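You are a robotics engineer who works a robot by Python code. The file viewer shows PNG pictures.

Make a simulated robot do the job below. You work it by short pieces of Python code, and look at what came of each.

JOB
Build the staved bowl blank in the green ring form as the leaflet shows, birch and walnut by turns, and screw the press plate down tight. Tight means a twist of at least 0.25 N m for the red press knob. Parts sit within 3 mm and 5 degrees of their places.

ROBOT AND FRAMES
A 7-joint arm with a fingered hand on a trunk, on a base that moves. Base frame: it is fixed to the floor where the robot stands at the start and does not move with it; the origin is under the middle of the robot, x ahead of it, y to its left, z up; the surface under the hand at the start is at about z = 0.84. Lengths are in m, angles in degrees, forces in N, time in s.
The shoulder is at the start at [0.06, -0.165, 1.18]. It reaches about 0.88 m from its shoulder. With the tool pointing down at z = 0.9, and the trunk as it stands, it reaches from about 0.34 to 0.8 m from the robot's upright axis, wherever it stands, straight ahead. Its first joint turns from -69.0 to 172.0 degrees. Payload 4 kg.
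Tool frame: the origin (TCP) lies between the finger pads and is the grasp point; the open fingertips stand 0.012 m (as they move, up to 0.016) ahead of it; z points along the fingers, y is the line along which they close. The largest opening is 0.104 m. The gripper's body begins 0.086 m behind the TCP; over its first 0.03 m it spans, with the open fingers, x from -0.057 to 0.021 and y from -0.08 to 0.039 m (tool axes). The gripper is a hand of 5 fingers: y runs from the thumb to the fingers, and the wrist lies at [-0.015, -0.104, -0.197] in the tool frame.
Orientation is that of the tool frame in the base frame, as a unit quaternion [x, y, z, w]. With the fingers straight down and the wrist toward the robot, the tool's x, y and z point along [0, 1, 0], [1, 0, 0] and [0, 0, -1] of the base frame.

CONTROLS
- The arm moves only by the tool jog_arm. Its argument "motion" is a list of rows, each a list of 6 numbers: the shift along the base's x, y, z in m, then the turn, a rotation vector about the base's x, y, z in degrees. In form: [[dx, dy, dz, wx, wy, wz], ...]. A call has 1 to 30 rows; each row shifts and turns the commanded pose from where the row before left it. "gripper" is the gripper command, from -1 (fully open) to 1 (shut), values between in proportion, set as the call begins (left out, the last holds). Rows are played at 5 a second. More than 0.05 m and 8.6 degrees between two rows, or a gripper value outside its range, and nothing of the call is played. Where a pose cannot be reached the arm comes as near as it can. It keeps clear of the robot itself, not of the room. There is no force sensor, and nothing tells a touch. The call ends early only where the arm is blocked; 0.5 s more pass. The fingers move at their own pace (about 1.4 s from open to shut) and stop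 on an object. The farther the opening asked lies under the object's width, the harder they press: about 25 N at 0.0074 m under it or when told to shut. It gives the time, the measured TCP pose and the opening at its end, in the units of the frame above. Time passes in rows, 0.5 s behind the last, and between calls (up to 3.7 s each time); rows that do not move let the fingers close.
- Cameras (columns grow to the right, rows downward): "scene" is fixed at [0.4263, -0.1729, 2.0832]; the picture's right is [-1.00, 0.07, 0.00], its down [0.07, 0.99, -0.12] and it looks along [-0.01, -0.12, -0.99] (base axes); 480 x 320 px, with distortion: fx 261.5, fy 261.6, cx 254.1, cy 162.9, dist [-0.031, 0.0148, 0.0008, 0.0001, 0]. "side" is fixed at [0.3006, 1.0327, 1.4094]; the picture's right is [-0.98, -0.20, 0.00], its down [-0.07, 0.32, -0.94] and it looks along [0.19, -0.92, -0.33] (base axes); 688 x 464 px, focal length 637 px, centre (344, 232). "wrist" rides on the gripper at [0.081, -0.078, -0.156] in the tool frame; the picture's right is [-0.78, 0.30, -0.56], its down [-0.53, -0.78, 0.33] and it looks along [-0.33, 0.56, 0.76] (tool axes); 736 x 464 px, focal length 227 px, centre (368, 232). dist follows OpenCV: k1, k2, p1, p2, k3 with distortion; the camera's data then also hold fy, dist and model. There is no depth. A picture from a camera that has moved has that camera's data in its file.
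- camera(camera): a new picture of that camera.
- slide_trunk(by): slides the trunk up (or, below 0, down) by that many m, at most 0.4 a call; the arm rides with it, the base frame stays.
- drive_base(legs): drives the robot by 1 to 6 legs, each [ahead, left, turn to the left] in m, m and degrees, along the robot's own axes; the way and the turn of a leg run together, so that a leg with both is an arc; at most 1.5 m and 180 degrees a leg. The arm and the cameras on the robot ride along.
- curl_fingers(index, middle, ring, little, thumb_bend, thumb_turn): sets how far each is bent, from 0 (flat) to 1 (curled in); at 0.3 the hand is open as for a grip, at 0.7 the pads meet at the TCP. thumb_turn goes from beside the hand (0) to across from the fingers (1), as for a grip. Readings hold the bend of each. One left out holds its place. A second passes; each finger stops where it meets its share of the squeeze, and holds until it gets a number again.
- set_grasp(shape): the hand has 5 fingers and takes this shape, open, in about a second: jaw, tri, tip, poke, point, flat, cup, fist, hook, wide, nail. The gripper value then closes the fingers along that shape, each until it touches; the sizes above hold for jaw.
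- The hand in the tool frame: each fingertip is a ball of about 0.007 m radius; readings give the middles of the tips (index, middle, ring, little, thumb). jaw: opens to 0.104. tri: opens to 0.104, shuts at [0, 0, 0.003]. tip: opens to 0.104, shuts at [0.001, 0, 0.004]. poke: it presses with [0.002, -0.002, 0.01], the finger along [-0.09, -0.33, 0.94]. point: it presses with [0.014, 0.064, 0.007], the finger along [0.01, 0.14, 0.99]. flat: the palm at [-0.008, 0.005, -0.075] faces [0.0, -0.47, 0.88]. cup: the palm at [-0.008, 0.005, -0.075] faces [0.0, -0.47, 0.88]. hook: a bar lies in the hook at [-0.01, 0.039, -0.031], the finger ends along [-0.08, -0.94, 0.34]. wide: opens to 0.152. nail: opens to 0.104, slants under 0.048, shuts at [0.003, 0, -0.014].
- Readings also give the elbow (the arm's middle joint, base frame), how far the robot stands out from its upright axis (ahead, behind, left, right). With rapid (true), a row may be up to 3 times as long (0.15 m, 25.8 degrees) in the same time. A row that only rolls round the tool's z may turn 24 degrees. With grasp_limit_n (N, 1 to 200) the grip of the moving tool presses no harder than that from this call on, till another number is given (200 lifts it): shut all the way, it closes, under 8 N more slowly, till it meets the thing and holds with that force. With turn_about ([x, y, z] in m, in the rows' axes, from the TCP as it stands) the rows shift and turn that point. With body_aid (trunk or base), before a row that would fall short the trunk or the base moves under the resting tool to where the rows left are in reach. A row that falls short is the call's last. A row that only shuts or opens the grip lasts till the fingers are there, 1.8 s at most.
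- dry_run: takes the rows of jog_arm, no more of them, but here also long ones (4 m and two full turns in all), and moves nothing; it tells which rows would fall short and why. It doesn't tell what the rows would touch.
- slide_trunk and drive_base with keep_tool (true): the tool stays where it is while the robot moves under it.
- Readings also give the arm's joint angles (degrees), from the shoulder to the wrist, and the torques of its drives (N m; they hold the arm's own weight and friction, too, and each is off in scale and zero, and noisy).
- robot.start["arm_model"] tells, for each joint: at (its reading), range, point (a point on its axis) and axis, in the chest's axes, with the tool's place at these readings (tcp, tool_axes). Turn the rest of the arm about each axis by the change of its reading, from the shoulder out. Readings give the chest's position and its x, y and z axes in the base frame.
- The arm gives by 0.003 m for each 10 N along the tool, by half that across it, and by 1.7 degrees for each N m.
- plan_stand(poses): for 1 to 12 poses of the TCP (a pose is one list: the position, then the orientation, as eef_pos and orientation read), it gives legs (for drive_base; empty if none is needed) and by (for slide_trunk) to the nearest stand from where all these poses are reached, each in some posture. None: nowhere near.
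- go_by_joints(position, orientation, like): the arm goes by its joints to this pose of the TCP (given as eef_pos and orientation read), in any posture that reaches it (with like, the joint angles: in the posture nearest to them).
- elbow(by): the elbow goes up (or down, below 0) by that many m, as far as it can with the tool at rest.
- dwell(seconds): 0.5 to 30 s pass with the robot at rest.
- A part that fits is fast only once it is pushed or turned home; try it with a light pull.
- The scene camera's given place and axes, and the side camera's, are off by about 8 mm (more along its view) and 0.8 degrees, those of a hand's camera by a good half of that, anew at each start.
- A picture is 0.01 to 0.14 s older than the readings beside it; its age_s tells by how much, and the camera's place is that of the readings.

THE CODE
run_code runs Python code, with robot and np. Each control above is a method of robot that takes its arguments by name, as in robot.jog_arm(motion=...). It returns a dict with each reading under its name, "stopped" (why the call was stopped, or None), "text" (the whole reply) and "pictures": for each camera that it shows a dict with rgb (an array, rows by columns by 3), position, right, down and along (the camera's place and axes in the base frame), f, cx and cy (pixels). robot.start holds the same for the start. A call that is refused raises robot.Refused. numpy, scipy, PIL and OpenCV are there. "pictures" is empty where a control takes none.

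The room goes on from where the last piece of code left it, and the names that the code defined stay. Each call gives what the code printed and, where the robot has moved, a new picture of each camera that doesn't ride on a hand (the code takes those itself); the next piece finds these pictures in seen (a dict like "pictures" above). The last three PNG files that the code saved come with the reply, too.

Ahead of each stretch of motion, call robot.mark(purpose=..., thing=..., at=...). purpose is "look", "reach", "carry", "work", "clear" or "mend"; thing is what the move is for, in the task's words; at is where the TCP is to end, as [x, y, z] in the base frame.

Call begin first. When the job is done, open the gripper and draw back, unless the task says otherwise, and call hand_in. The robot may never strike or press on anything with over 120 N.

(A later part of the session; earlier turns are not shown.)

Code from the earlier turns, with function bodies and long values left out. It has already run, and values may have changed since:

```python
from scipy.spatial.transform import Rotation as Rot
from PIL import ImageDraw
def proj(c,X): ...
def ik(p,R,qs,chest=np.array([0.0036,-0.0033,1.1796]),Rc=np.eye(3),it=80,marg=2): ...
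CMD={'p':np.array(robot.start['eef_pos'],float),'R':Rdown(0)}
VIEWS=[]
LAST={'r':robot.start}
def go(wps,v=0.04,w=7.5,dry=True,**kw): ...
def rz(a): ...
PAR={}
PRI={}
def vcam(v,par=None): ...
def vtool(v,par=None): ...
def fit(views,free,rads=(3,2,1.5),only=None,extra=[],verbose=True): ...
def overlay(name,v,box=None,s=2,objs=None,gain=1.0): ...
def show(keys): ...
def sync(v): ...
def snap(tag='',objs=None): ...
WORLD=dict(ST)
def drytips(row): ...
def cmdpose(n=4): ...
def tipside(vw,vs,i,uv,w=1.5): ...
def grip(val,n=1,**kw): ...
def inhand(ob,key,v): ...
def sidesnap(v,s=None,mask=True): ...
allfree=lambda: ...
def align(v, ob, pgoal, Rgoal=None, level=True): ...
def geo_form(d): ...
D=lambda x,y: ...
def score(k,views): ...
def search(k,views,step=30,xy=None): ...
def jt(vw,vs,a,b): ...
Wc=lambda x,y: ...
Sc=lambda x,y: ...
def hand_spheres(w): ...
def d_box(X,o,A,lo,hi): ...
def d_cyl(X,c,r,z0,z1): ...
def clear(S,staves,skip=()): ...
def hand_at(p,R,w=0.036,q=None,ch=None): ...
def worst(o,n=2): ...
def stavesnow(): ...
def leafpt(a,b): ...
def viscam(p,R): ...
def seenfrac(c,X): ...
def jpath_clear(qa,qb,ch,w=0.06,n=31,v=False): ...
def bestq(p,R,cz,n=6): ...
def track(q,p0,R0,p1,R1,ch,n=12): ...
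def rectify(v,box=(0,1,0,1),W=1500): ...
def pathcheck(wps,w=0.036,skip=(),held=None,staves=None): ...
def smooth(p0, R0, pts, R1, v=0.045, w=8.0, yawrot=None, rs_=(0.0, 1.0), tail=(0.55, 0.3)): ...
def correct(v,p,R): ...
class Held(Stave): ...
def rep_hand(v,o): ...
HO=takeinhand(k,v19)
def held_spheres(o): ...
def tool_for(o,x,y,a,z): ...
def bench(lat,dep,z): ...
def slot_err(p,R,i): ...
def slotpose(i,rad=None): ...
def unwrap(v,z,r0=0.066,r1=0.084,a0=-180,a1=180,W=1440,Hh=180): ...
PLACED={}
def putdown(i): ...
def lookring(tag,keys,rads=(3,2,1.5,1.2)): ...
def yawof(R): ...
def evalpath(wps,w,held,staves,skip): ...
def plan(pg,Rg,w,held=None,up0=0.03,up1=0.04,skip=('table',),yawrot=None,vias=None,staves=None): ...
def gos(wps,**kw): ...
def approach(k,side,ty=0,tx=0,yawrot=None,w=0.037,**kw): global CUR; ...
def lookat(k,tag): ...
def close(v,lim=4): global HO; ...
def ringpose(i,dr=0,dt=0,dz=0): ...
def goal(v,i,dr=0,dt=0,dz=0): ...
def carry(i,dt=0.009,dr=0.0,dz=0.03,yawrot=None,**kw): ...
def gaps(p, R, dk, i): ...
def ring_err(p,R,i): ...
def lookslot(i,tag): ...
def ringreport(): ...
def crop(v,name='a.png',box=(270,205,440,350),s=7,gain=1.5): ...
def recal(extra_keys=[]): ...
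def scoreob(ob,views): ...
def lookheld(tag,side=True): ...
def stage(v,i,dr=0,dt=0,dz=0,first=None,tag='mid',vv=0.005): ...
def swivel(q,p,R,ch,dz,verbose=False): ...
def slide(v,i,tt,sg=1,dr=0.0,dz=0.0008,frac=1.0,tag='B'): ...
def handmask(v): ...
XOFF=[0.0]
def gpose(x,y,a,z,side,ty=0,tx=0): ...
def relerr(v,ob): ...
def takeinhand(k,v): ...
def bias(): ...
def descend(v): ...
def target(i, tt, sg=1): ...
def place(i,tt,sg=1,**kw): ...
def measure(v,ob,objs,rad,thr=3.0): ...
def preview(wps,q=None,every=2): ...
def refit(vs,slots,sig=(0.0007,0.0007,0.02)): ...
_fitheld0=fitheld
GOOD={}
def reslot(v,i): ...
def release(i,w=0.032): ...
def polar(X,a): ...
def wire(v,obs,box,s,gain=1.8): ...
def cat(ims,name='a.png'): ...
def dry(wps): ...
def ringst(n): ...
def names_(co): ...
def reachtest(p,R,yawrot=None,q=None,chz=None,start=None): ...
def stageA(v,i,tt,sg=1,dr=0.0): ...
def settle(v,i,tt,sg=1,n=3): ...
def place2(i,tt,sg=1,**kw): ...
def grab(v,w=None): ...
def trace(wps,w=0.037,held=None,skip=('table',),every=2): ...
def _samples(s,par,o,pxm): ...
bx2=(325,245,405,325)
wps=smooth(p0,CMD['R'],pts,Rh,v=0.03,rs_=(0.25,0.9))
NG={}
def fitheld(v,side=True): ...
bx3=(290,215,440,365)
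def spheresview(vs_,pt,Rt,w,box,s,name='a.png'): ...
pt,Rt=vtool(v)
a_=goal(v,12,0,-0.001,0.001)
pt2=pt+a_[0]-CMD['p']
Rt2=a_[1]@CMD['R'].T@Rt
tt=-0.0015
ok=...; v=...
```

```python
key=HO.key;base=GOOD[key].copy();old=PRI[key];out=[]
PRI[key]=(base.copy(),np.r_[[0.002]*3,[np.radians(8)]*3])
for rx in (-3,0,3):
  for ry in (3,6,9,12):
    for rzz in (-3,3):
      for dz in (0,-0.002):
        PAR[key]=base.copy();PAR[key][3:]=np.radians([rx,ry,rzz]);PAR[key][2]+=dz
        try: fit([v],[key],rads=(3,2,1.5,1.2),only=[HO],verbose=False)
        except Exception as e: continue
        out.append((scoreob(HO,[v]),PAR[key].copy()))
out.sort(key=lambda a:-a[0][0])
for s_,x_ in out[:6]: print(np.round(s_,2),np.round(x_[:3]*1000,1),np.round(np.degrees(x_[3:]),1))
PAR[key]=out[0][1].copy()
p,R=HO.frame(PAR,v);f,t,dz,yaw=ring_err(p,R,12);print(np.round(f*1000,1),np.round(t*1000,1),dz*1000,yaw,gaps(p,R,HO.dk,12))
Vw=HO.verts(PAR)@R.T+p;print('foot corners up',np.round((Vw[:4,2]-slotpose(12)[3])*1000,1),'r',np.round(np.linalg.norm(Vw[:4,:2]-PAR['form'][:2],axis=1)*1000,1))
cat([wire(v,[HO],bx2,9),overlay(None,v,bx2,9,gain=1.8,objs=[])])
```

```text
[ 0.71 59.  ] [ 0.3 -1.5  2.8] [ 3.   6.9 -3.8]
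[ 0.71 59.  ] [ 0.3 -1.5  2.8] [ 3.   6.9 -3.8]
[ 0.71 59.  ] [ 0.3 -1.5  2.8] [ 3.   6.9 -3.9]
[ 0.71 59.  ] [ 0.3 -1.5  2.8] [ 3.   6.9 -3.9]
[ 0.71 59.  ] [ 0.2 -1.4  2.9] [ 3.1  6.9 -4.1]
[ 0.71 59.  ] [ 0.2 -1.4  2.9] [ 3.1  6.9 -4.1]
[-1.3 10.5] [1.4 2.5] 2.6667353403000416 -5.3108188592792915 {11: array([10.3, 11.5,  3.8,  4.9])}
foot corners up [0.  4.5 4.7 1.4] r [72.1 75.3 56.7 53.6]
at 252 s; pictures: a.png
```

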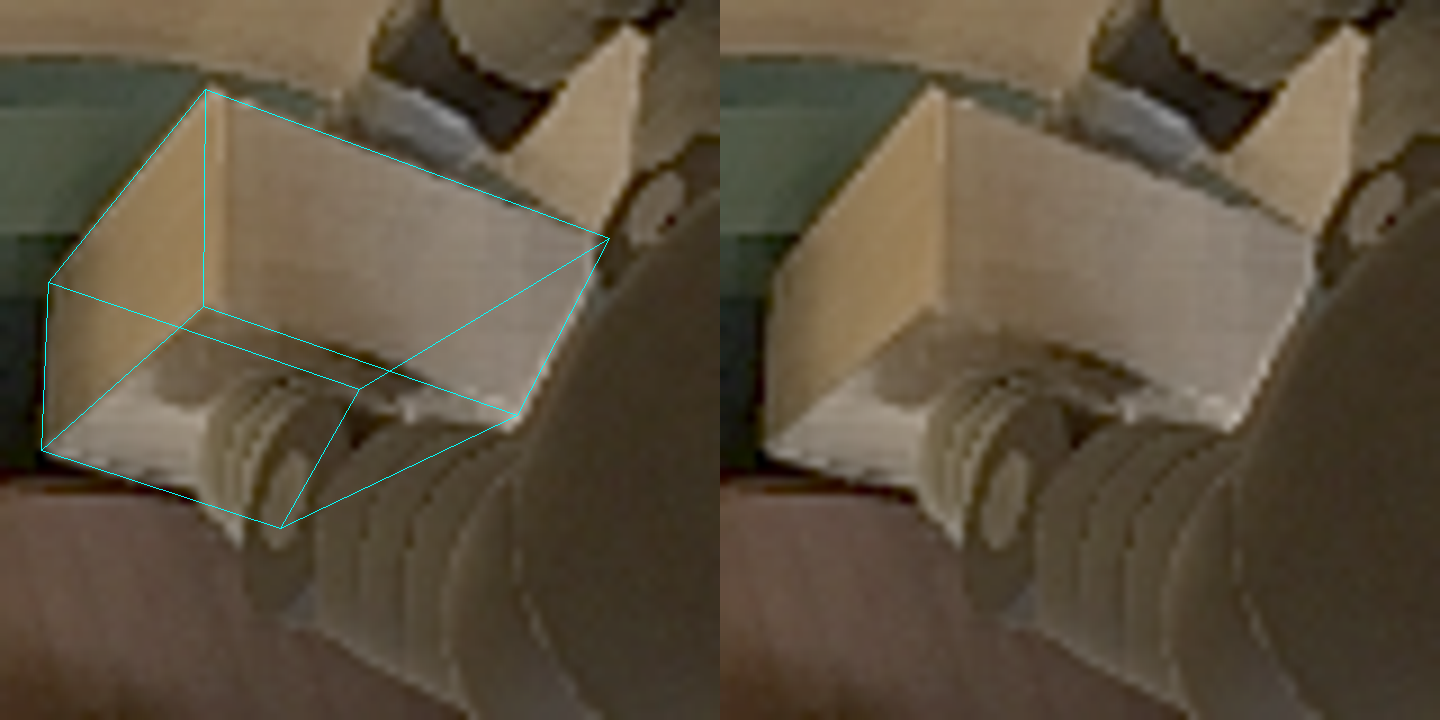

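```python
GOOD[key]=PAR[key].copy();PRI[key]=(PAR[key].copy(),np.r_[[0.0008]*3,[np.radians(4)]*3]);v['inhand']=PAR[key].copy()
robot.mark(purpose='mend',thing='birch stave',at=tool_for(HO,*slotpose(12))[0].tolist())
a_=goal(v,12,-0.0006,0.002,0.0025)
print(np.round((a_[0]-CMD['p'])*1000,1),np.round(np.degrees(Rot.from_matrix(a_[1]@CMD['R'].T).as_rotvec()),1))
pt,Rt=vtool(v);pt2=pt+a_[0]-CMD['p'];Rt2=a_[1]@CMD['R'].T@Rt
print(worst(clear(hand_at(pt2,Rt2,0.018),stavesnow()),4),worst(clear(hand_at(pt2,Rt2,0.032),stavesnow()),4))
r=go([(a_[0],a_[1],0.002)],w=2.2)
v=lookslot(12,'B')
cat([wire(v,[HO],bx2,9),overlay(None,v,bx2,9,gain=1.8,objs=[])])
```

```text
[-1.   2.1  0.5] [ 0.1  7.1 -2.2]
[('W1', 8), ('rod', 10), ('B4', 11), ('form', 30)] [('rod', 9), ('W1', 10), ('B4', 11), ('form', 30)]
t 253.4 p [ 0.4762 -0.4362  0.9206] err mm [ 1.1 -0.4  2.3] deg [ 0.13 -0.15 -0.37] w 0.0127 q [77.1, 68.8, -96.0, 101.3, 55.4, -98.7, 158.9] chest 1.2457 stopped None
v119 B12 cam-tool vs cmd mm [0.8 0.2 0.2] deg [ 0.3  -0.11 -0.47] vs read [-0.3  0.6 -2.1]
  held score 0.42 n 29 in hand [-0.2 -0.3  1.9] [-5.55  0.68 -1.78] +- [0.48 0.37 0.68 0.83 1.12 1.06]
  foot rad,tan [ 7.1 -4.1] top [-1.3  3.6] up 4.0 yaw 1.6 gaps {11: array([-1. , -2. ,  4.5,  3.5])}
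at 253 s; pictures: scene, side, a.png
```

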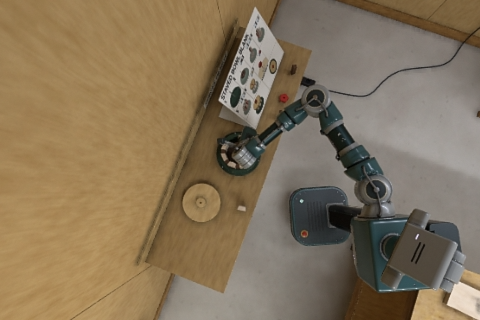

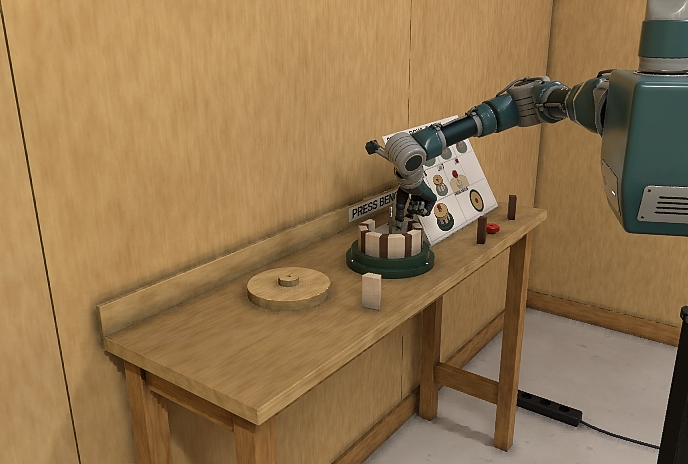

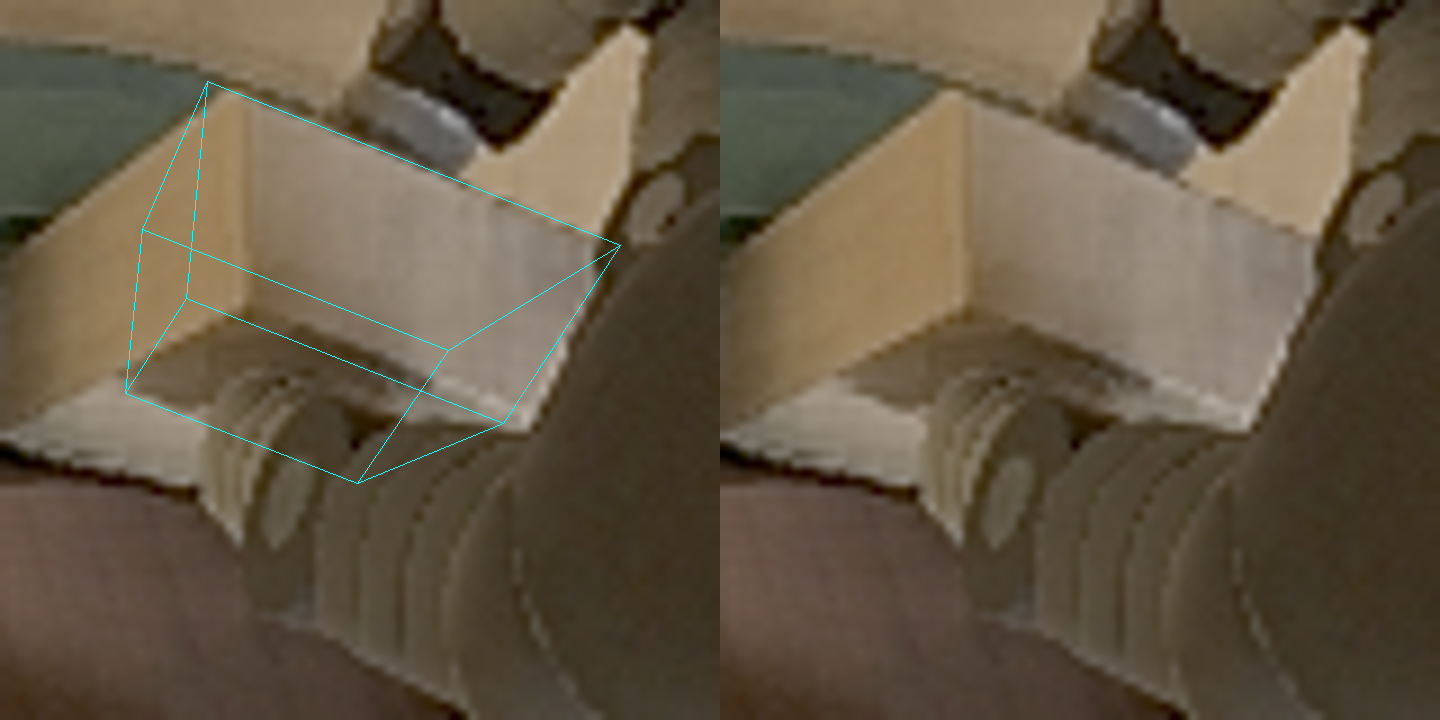

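```python
def widefit(v,rys,rxs=(-3,0,3,6),rzs=(-6,-1),i=None):
    key=HO.key;base=GOOD[key].copy();out=[]
    PRI[key]=(base.copy(),np.r_[[0.002]*3,[np.radians(10)]*3])
    for rx in rxs:
      for ry in rys:
        for rzz in rzs:
            PAR[key]=base.copy();PAR[key][3:]=np.radians([rx,ry,rzz])
            try: fit([v],[key],rads=(3,2,1.5,1.2),only=[HO],verbose=False)
            except Exception as e: continue
            out.append((scoreob(HO,[v]),PAR[key].copy()))
    out.sort(key=lambda a:-a[0][0])
    for s_,x_ in out[:3]: print(np.round(s_,2),np.round(x_[:3]*1000,1),np.round(np.degrees(x_[3:]),1))
    PAR[key]=out[0][1].copy();GOOD[key]=PAR[key].copy();v['inhand']=PAR[key].copy();v['score']=out[0][0][0];PRI[key]=(PAR[key].copy(),np.r_[[0.0008]*3,[np.radians(4)]*3])
    if i is not None:
        p,R=HO.frame(PAR,v);f,t,dz,yaw=ring_err(p,R,i);v['err']=(f,t,dz,yaw);print('foot',np.round(f*1000,1),'top',np.round(t*1000,1),'up %.1f yaw %.1f'%(dz*1000,yaw),gaps(p,R,HO.dk,i))
        Vw=HO.verts(PAR)@R.T+p;print('foot corners up',np.round((Vw[:4,2]-slotpose(i)[3])*1000,1),'r',np.round(np.linalg.norm(Vw[:4,:2]-PAR['form'][:2],axis=1)*1000,1))
    return v
v=widefit(v,(9,12,15,18),i=12)
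bx4=(305,240,405,330)
cat([wire(v,[HO],bx4,7.2),overlay(None,v,bx4,7.2,gain=1.8,objs=[])])
cat([wire(v['side'],[HO],(385,195,435,255),14),overlay(None,v['side'],(385,195,435,255),14,gain=1.8,objs=[])],'b.png')
print(v['tips'][[0,4]],VIEWS[-2]['tips'][[0,4]],VIEWS[-3]['tips'][[0,4]]);print(np.round(PAR['disc.d']*1000,1),PAR[WORLD['disc'].key],PAR['form'])
```

```text
[ 0.7 60. ] [ 0.5 -1.9  1.5] [ 4.2 13.1 -5.5]
[ 0.7 59. ] [ 0.6 -1.9  1.5] [ 4.2 13.1 -5.4]
[ 0.7 59. ] [ 0.5 -1.9  1.5] [ 4.2 13.1 -5.5]
foot [-1.4  9.4] top [-1.2  1.5] up 4.1 yaw -5.4 {11: array([ 9.4, 10.2,  2.1,  2.9])}
foot corners up [1.9 6.3 5.8 2.6] r [72.  75.1 56.6 53.5]
[[ 0.0017  0.0128  0.0033]
 [-0.0006 -0.0163  0.0037]] [[ 0.0017  0.0128  0.0033]
 [-0.0006 -0.0163  0.0037]] [[ 0.0017  0.0115  0.0039]
 [ 0.     -0.0159  0.0031]]
[53.2 12.6 21.7 14.7  4.6] [ 0.5009 -0.3756 -0.    ] [ 0.5007 -0.3762 -0.0001]
at 253 s; pictures: a.png, b.png
```

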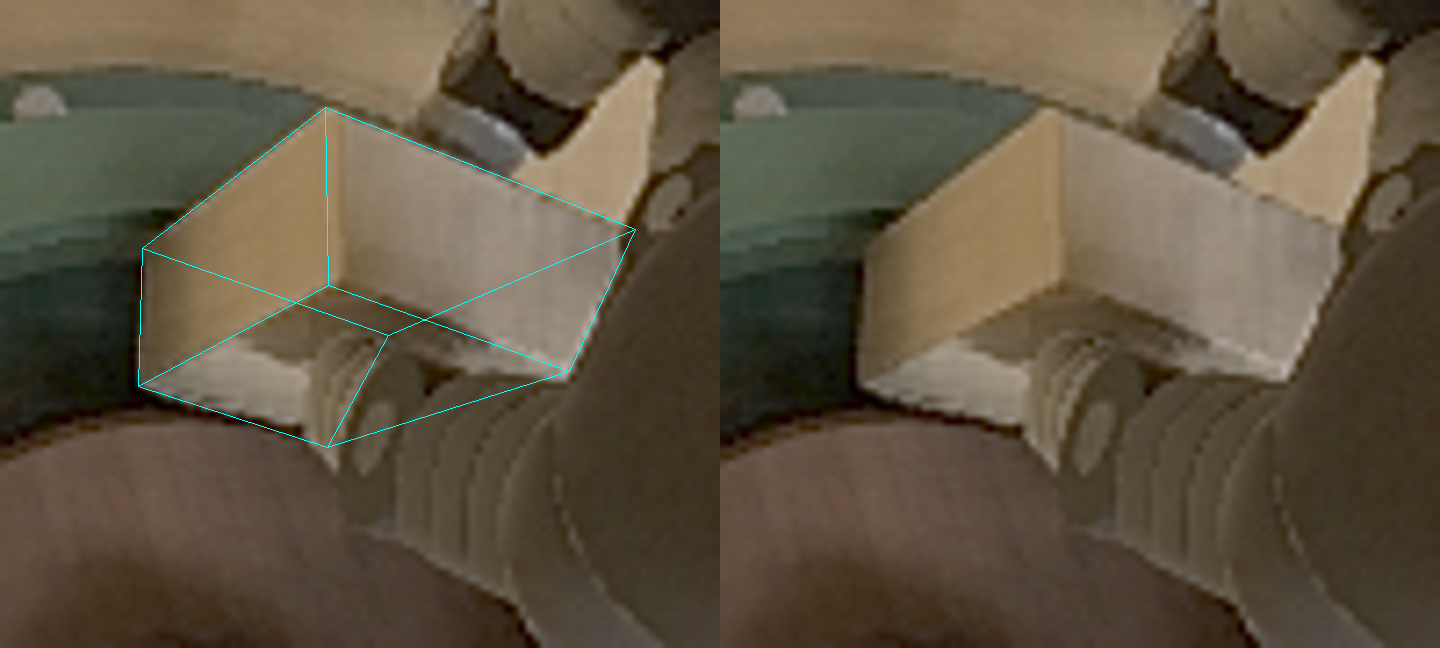

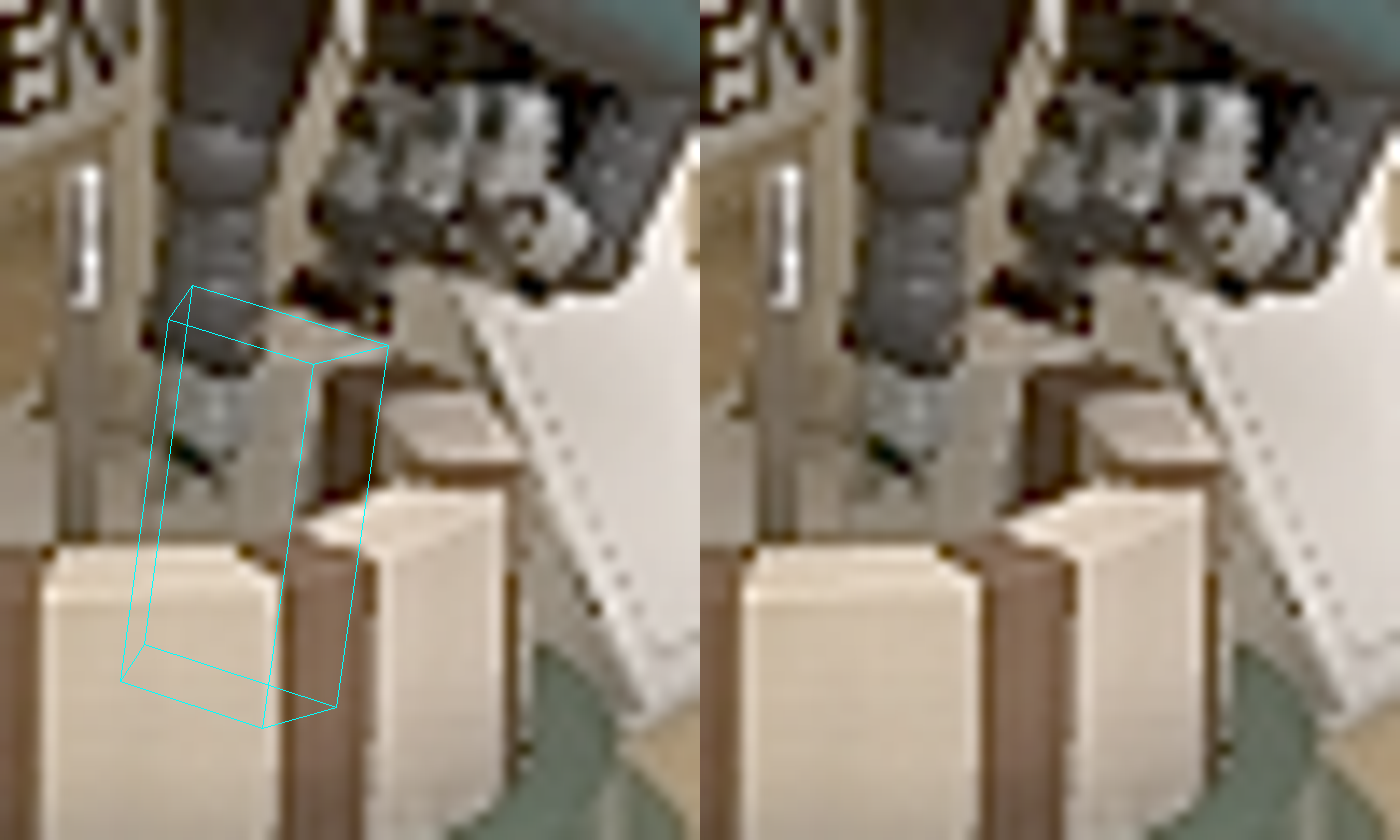

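```python
a12=slotpose(12)[2];tn=np.array([-np.sin(a12),np.cos(a12),0]);rd=np.array([np.cos(a12),np.sin(a12),0])
robot.mark(purpose='mend',thing='birch stave',at=(CMD['p']+[0,0,0.02]).tolist())
r=go([(CMD['p']+tn*0.001+[0,0,0.005],rz(np.radians(2))@CMD['R'],0.003),(CMD['p']+tn*0.003+[0,0,0.02],rz(np.radians(3))@CMD['R'],0.006)])
v=snap('lift12',list(WORLD.values())+[HO]);fit([v],[v['id']],rads=(4,2.5,1.5),only=list(WORLD.values()),verbose=False);v['side']=sidesnap(v)
v=widefit(v,(6,9,12,15),rxs=(-2,1,4),i=12)
cat([wire(v,[HO],bx4,7.2),overlay(None,v,bx4,7.2,gain=1.8,objs=[])])
cat([wire(v['side'],[HO,PLACED[11]],(385,195,435,255),14),overlay(None,v['side'],(385,195,435,255),14,gain=1.8,objs=[])],'b.png')
```

```text
t 254.8 p [ 0.4783 -0.4367  0.9402] err mm [0.5 0.3 1.9] deg [ 0.1  -0.   -0.15] w 0.0128 q [78.7, 70.2, -95.0, 103.2, 54.9, -99.6, 155.0] chest 1.2457 stopped None
v120 lift12 cam-tool vs cmd mm [ 1.3 -0.1  0.1] deg [ 0.22  0.04 -0.13] vs read [ 0.9 -0.4 -1.8]
[ 0.73 69.  ] [ 1.1 -2.1  1.2] [4.3 9.7 0.3]
[ 0.73 69.  ] [ 1.1 -2.1  1.2] [4.3 9.7 0.3]
[ 0.73 69.  ] [ 1.1 -2.1  1.2] [4.3 9.7 0.3]
foot [-3.2  8.6] top [-0.7  5.2] up 24.0 yaw -6.8 {11: array([8. , 8.1, 5.8, 5.9])}
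foot corners up [22.7 24.5 25.  23.7] r [69.8 73.7 55.2 51.3]
at 255 s; pictures: scene, side, a.png, b.png
```

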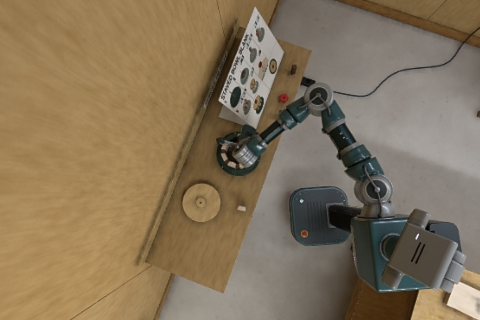

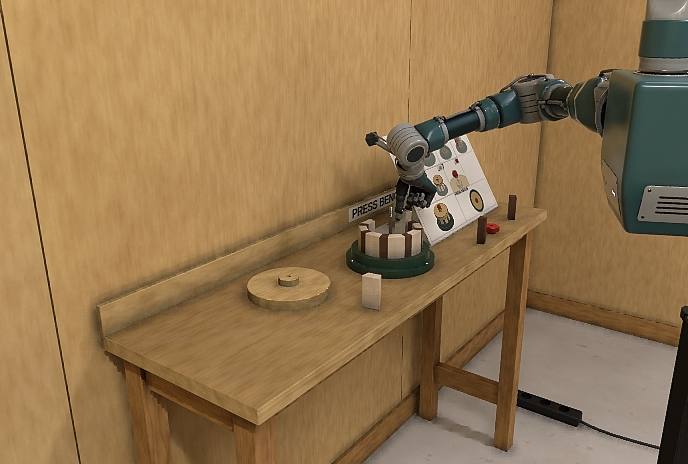

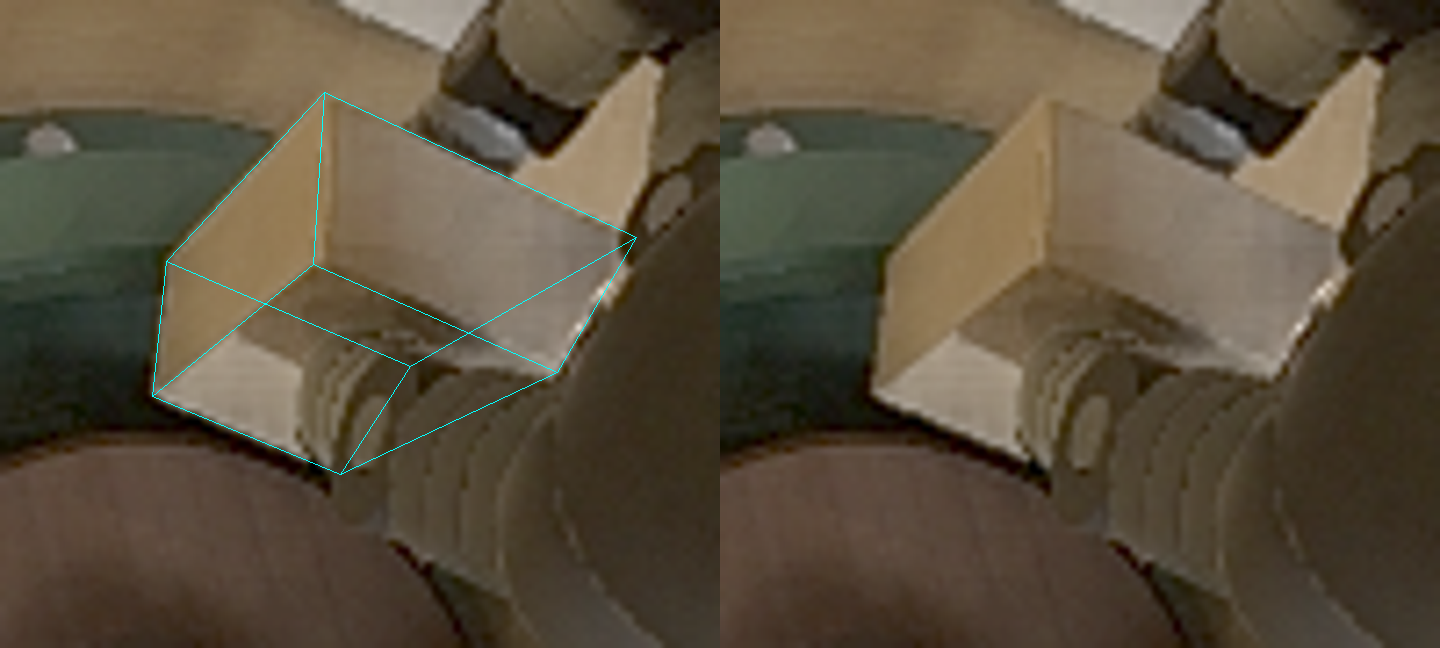

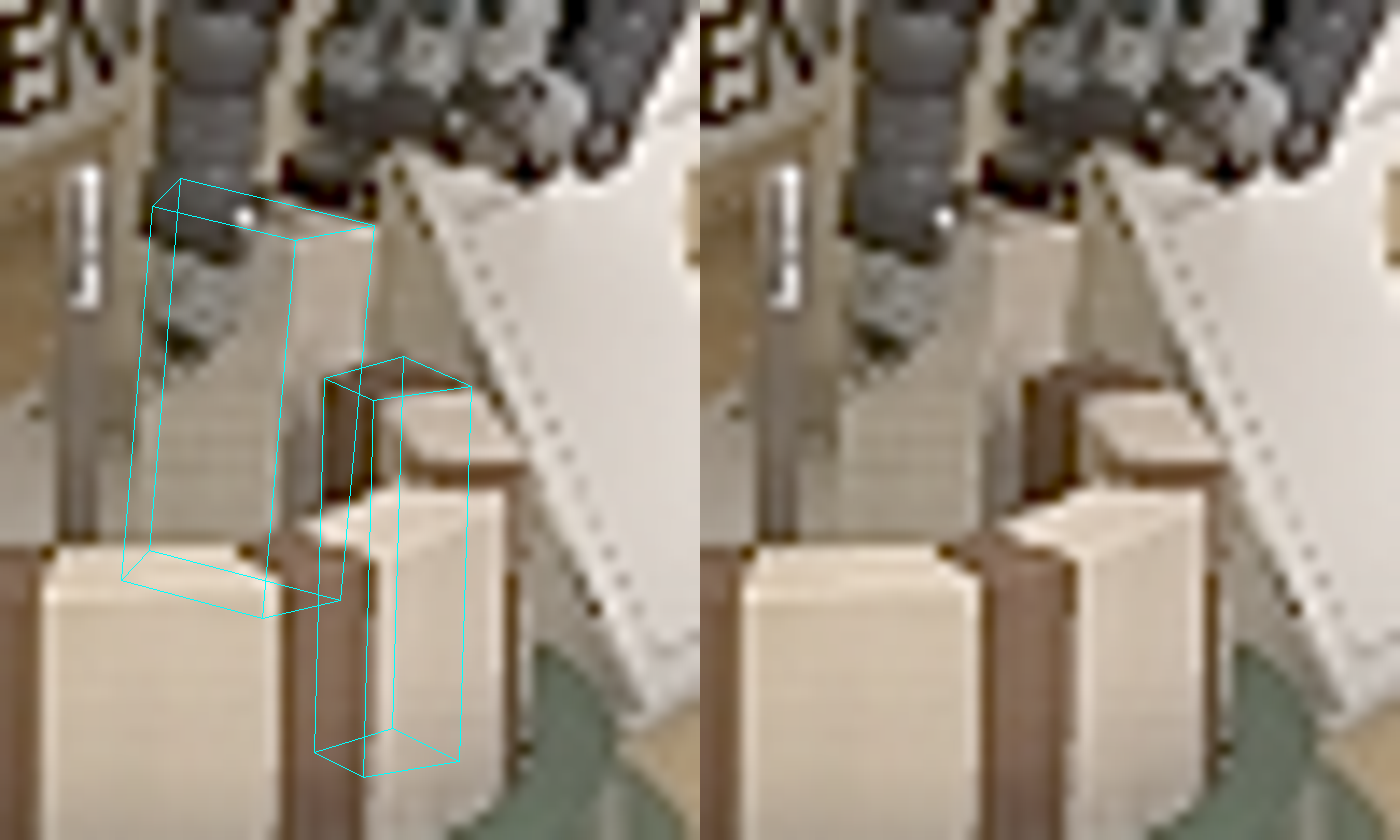

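```python
NG[HO.key]=60
robot.mark(purpose='mend',thing='birch stave',at=tool_for(HO,*slotpose(12))[0].tolist())
a_=goal(v,12,-0.0008,0.0028,0.021)
pt,Rt=vtool(v);pt2=pt+a_[0]-CMD['p']-[0,0,0.02];Rt2=a_[1]@CMD['R'].T@Rt
print(worst(clear(hand_at(pt2,Rt2,0.018),stavesnow()),4),worst(clear(hand_at(pt2,Rt2,0.032),stavesnow()),4))
r=go([(a_[0],a_[1],0.003)],w=3)
def look2(i,tag,spread=True):
    v=snap(tag+str(i),list(WORLD.values())+[HO]);fit([v],[v['id']],rads=(4,2.5,1.5),only=list(WORLD.values()),verbose=False);v['side']=sidesnap(v)
    g=np.degrees(GOOD[HO.key][3:])
    return widefit(v,(g[1]-3,g[1],g[1]+3),rxs=(g[0]-3,g[0],g[0]+3),rzs=(g[2],),i=i)
v=look2(12,'hover')
cat([wire(v,[HO],bx4,7.2),overlay(None,v,bx4,7.2,gain=1.8,objs=[])])
```

```text
[('W1', 7), ('rod', 9), ('B4', 11), ('form', 28)] [('rod', 7), ('W1', 9), ('B4', 11), ('form', 27)]
t 255.5 p [ 0.4754 -0.4355  0.9377] err mm [0.3 0.9 2.2] deg [ 0.17  0.11 -0.2 ] w 0.0128 q [78.8, 69.0, -95.5, 102.3, 54.8, -101.5, 152.2] chest 1.2457 stopped None
v121 hover12 cam-tool vs cmd mm [1.5 0.7 2.6] deg [ 0.16  0.07 -0.05] vs read [ 1.2 -0.2  0.4]
[ 0.73 69.  ] [ 1.4 -2.4  0.6] [4.1 9.6 0.5]
[ 0.73 69.  ] [ 1.4 -2.4  0.6] [4.1 9.6 0.5]
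[ 0.73 69.  ] [ 1.4 -2.4  0.6] [4.1 9.6 0.5]
foot [-1.6  3.4] top [-1.8  3.3] up 22.6 yaw -0.6 {11: array([3.8, 4.3, 3.7, 4.2])}
foot corners up [22.6 22.6 22.5 22.5] r [73.3 73.6 55.  54.6]
at 256 s; pictures: scene, side, a.png
```

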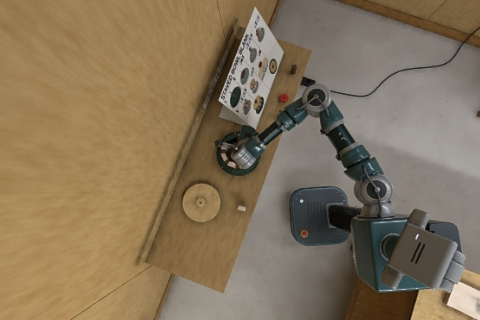

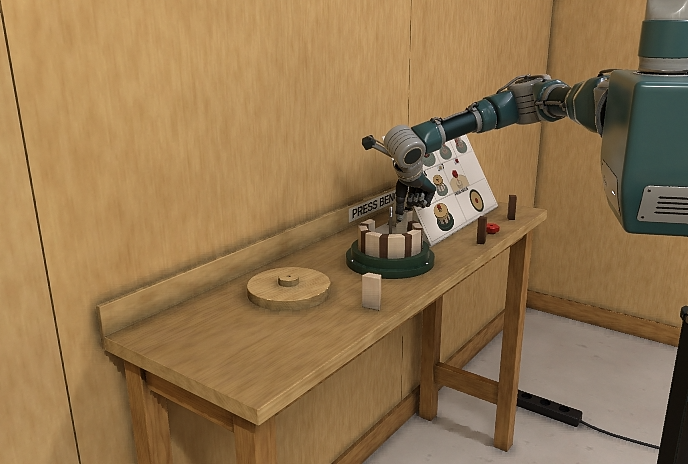

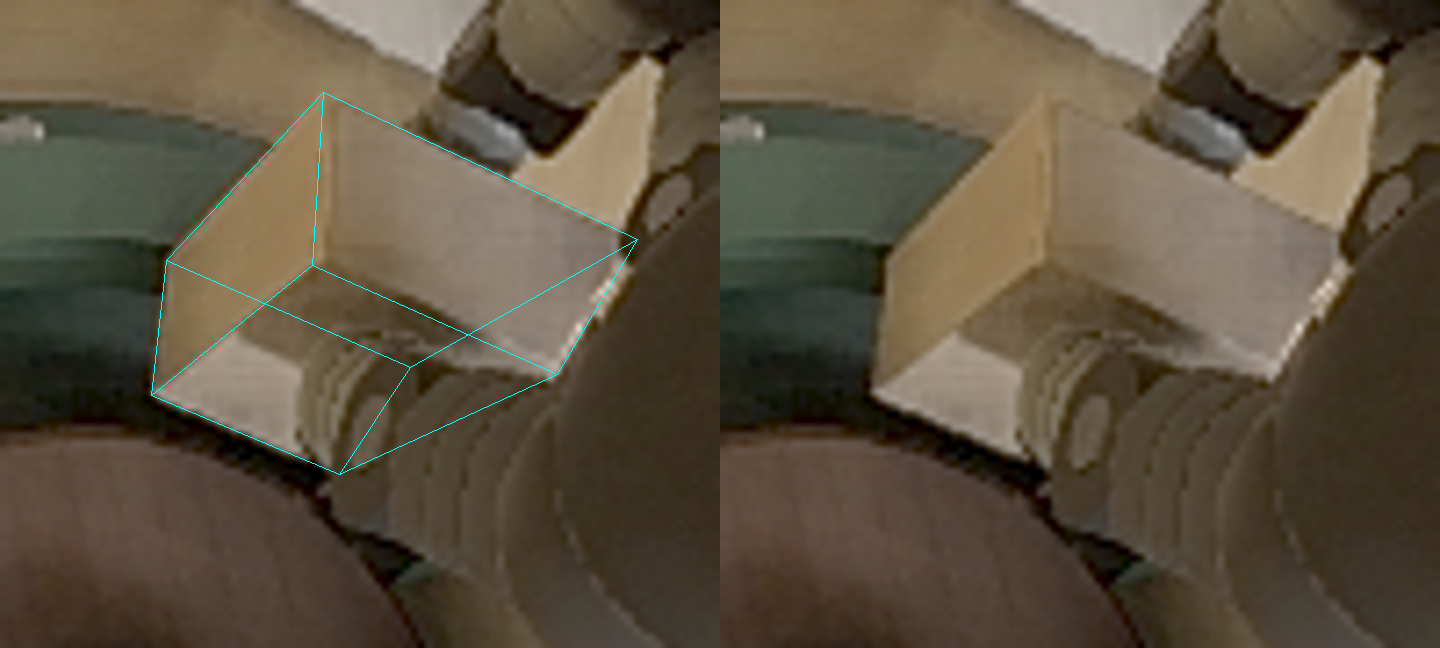

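```python
a_=goal(v,12,-0.0009,0.003,0.016);b_=goal(v,12,-0.0009,0.003,0.002)
r=go([(a_[0],a_[1],0.004),(b_[0],b_[1],0.005)],w=3)
v=look2(12,'A')
cat([wire(v,[HO],bx4,7.2),overlay(None,v,bx4,7.2,gain=1.8,objs=[])])
```

```text
t 256.9 p [ 0.4747 -0.4365  0.9169] err mm [0.2 0.6 1.9] deg [ 0.01  0.13 -0.51] w 0.0128 q [76.4, 68.2, -96.0, 100.8, 53.7, -99.1, 153.2] chest 1.2457 stopped None
v122 A12 cam-tool vs cmd mm [ 1.7 -1.4  0.4] deg [ 0.    0.01 -0.47] vs read [ 1.4 -1.9 -1.5]
[ 0.68 57.  ] [ 1.4 -2.4  0.5] [4.6 9.1 0.3]
[ 0.67 55.  ] [ 1.4 -2.4  0.5] [4.6 9.1 0.4]
[ 0.67 55.  ] [ 1.4 -2.4  0.5] [4.6 9.1 0.4]
foot [-0.   2.8] top [0.4 3.6] up 1.2 yaw 0.2 {11: array([3.7, 4.3, 4.6, 5.2])}
foot corners up [1.4 0.9 1.1 1.4] r [75.  74.9 56.3 56.4]
at 257 s; pictures: scene, side, a.png
```

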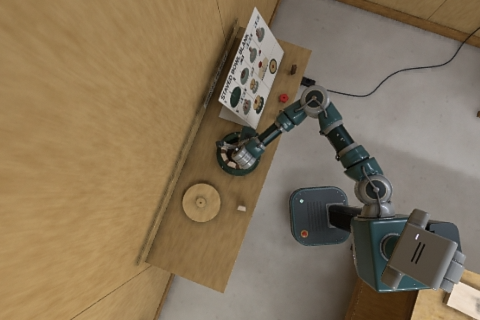

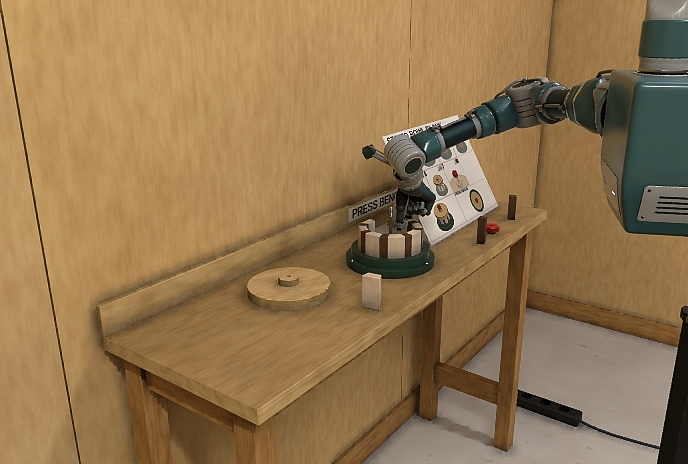

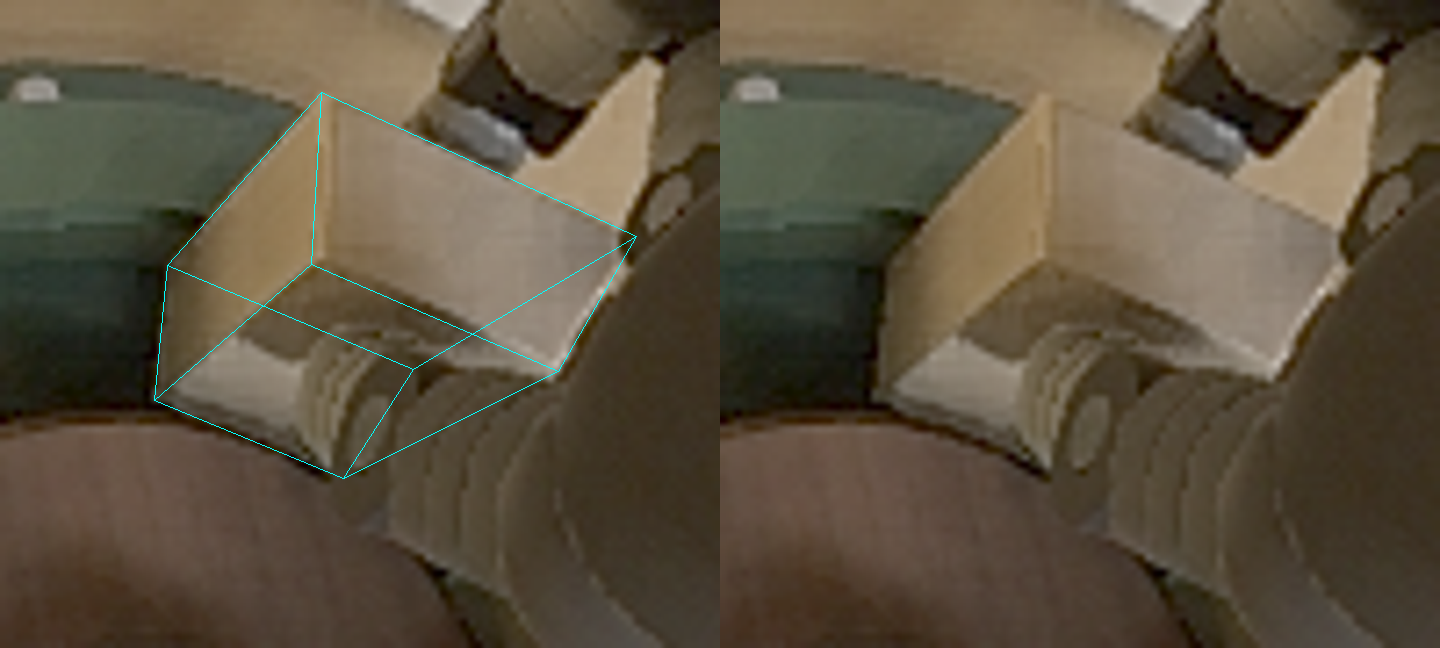

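```python
robot.mark(purpose='carry',thing='birch stave',at=tool_for(HO,*slotpose(12))[0].tolist())
a_=goal(v,12,-0.0011,0.002,0.0018);b_=goal(v,12,-0.0011,-0.0012,0.0016)
r=go([(a_[0],a_[1],0.002),(b_[0],b_[1],0.0017)],w=3,dry=False)
v=look2(12,'B')
cat([wire(v,[HO],bx4,7.2),overlay(None,v,bx4,7.2,gain=1.8,objs=[])])
```

```text
t 258.1 p [ 0.4696 -0.4332  0.9171] err mm [-1.   0.6  1.7] deg [ 0.26  0.1  -0.28] w 0.0128 q [75.9, 67.7, -95.4, 101.1, 54.8, -101.0, 157.2] chest 1.2457 stopped None
v123 B12 cam-tool vs cmd mm [-0.5  0.2  0.9] deg [ 0.33  0.14 -0.33] vs read [ 0.6 -0.4 -0.8]
[ 0.68 57.  ] [ 1.6 -2.6  0.4] [ 3.9 10.   0.3]
[ 0.68 57.  ] [ 1.6 -2.6  0.3] [ 3.9 10.   0.3]
[ 0.68 57.  ] [ 1.6 -2.6  0.3] [ 3.9 10.   0.3]
foot [-1.2 -1. ] top [-1.8 -2.2] up 1.5 yaw 0.1 {11: array([-0. , -0.5, -1.2, -1.7])}
foot corners up [1.3 1.9 1.7 1.2] r [73.8 73.8 55.1 55.2]
at 258 s; pictures: scene, side, a.png
```

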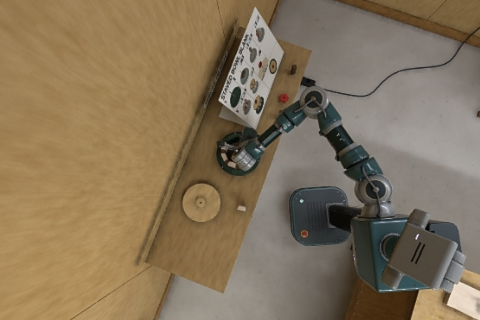

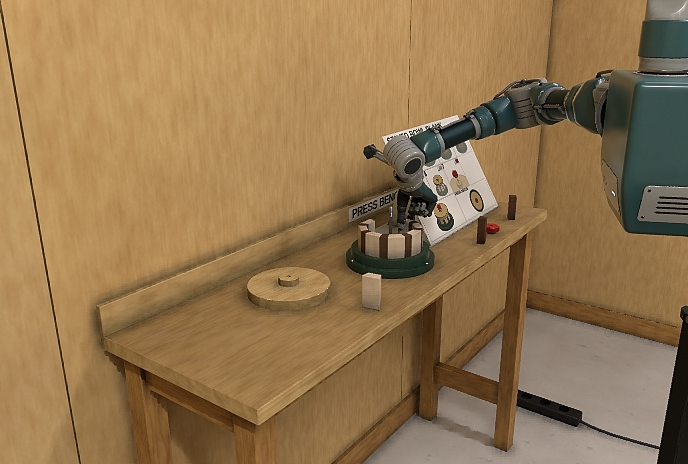

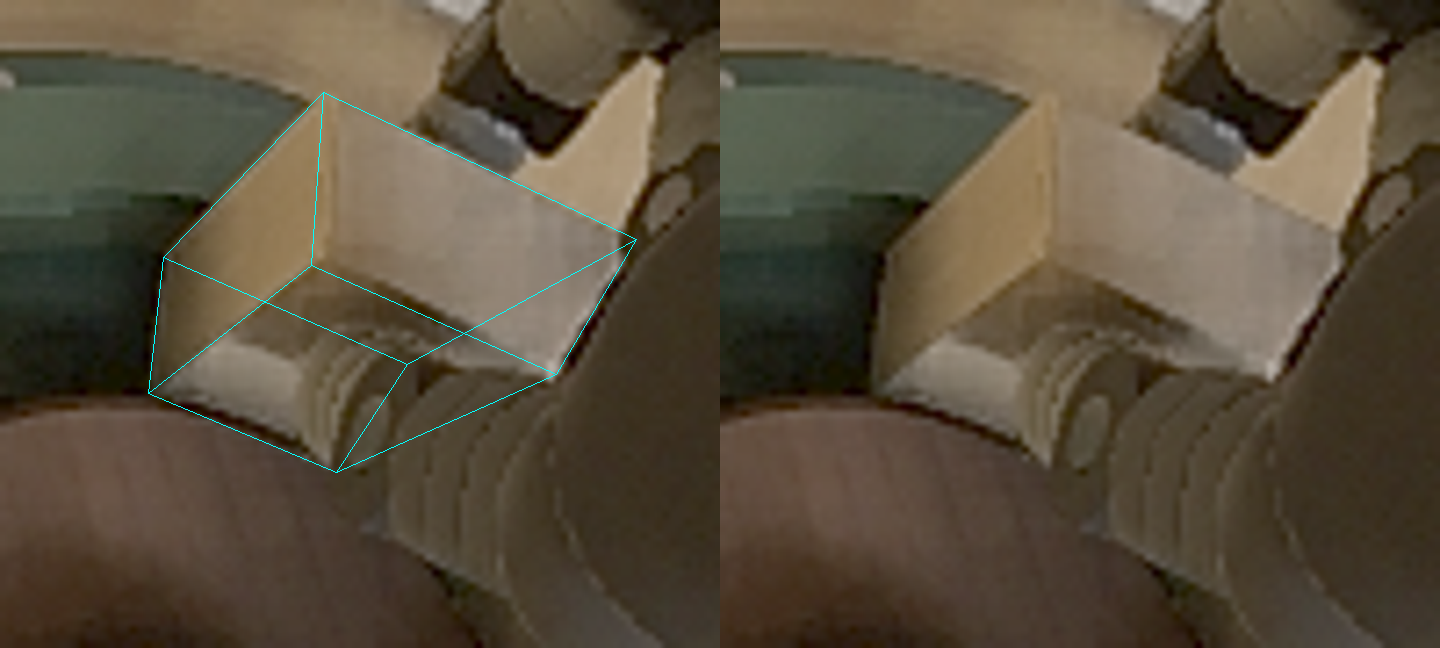

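```python
v=release(12);ringreport()
cat([wire(v,[PLACED[12]],bx4,7.2),overlay(None,v,bx4,7.2,gain=1.8,objs=[])])
XOFF[0]=-0.001;chz=np.array(LAST['r']['chest position'])
for ty in (5,10):
    p,R=gpose(*stavesnow()['W7'],'I',ty,0)
    wps=plan(p+[0,0,0.04],R,0.037,up1=0.02)
    if wps is None: continue
    q=trace(wps,every=3);q,ok=ik(p,R,q,chz)
    print(ty,np.round(q),worst(clear(hand_at(p,R,0.037,q,chz),stavesnow(),skip=('W7',)),4))
```

```text
t 259.6 p [ 0.4712 -0.4337  0.9169] err mm [0.6 0.1 1.5] deg [ 0.26  0.1  -0.28] w 0.033 q [75.8, 67.6, -95.4, 101.0, 54.8, -100.9, 157.2] chest 1.2457 stopped None
[0.0004, 0.0236, 0.0045] [0.0003, -0.0239, 0.0028]
v124 open12 cam-tool vs cmd mm [ 0.9 -0.  -0.3] deg [ 0.3  -0.02 -0.19] vs read [ 0.3 -0.1 -1.8]
  slot 0 [-0.5 -1.1] yaw 0.3 gap to prev None
  slot 1 [-1.4 -1.2] yaw -0.8 gap to prev [ 0.6 -0.2]
  slot 2 [ 0.7 -1.2] yaw -0.4 gap to prev [0.6 0.3]
  slot 3 [ 0.7 -1.9] yaw 0.8 gap to prev [0.3 0. ]
  slot 4 [ 0.  -2.2] yaw -0.5 gap to prev [ 0.6 -0.3]
  slot 5 [-0.3 -2.4] yaw 0.8 gap to prev [0.4 0.4]
  slot 6 [-0.6 -2.6] yaw -1.2 gap to prev [ 0.5 -0.7]
  slot 7 [-0.9 -3. ] yaw 2.5 gap to prev [-0.2  0.5]
  slot 8 [-1.1 -2.6] yaw -0.8 gap to prev [ 1.  -0.4]
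  slot 9 [-0.5 -3.2] yaw 2.7 gap to prev [-0.6 -0.1]
  slot 10 [ 0.2 -2.3] yaw 0.3 gap to prev [1.7 0.8]
  slot 11 [ 0.1 -0.6] yaw -0.0 gap to prev [2.3 2.3]
  slot 12 [-1.  -1.5] yaw 0.3 gap to prev [-0.3 -0.9]
 path len 0.31 rows 16 top 0.975 margin 12 mm (W1) ik True q~[  69.  120. -101.  109.   95.  -22.    2.] jm 11
   [ 0.471 -0.434  0.938] -116 [  77.   69.  -95.  102.   55. -102.  156.] True [('B7', 9), ('rod', 11), ('W1', 13)]
   [ 0.439 -0.453  0.973] -97 [ 81.  82. -95. 114.  49. -95. 136.] True [('W1', 36), ('B4', 37), ('B7', 37)]
   [ 0.395 -0.481  0.975] -73 [ 80.  98. -96. 122.  44. -76. 111.] True [('leaflet', 58), ('W1', 69), ('B4', 69)]
   [ 0.35  -0.508  0.975] -49 [ 77. 113. -97. 122.  48. -52.  80.] True [('leaflet', 78), ('W7', 80), ('rib', 88)]
   [ 0.306 -0.535  0.973] -26 [ 68. 121. -94. 115.  76. -28.  32.] True [('W7', 54), ('leaflet', 100), ('rib', 107)]
   [ 0.29  -0.545  0.939] -16 [  68.  120. -100.  109.   96.  -21.    2.] True [('W7', 25), ('leaflet', 93), ('rib', 110)]
5 [  67.  116. -106.  106.   93.  -15.    3.] [('table', 48), ('leaflet', 73), ('rib', 109), ('form', 154)]
 path len 0.31 rows 16 top 0.975 margin 12 mm (W1) ik True q~[  75.  120. -104.  106.  108.  -26.  -10.] jm 11
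   [ 0.471 -0.434  0.938] -116 [  77.   68.  -95.  102.   55. -102.  156.] True [('B7', 9), ('rod', 11), ('W1', 13)]
   [ 0.439 -0.453  0.973] -97 [ 81.  82. -95. 115.  49. -95. 137.] True [('W1', 36), ('B4', 37), ('B7', 37)]
   [ 0.395 -0.481  0.975] -73 [ 80. 100. -97. 123.  43. -74. 112.] True [('leaflet', 58), ('W1', 69), ('B4', 69)]
   [ 0.35  -0.508  0.975] -49 [ 76. 114. -97. 122.  49. -47.  80.] True [('leaflet', 78), ('W7', 80), ('rib', 88)]
   [ 0.306 -0.535  0.973] -26 [ 65. 121. -94. 113.  89. -24.  23.] True [('W7', 54), ('leaflet', 100), ('rib', 107)]
   [ 0.29  -0.545  0.94 ] -16 [  73.  120. -104.  106.  110.  -25.  -11.] True [('W7', 25), ('leaflet', 93), ('rib', 109)]
10 [  76.  117. -112.  103.  111.  -19.  -14.] [('table', 48), ('leaflet', 74), ('rib', 109), ('form', 155)]
at 260 s; pictures: scene, side, a.png
```

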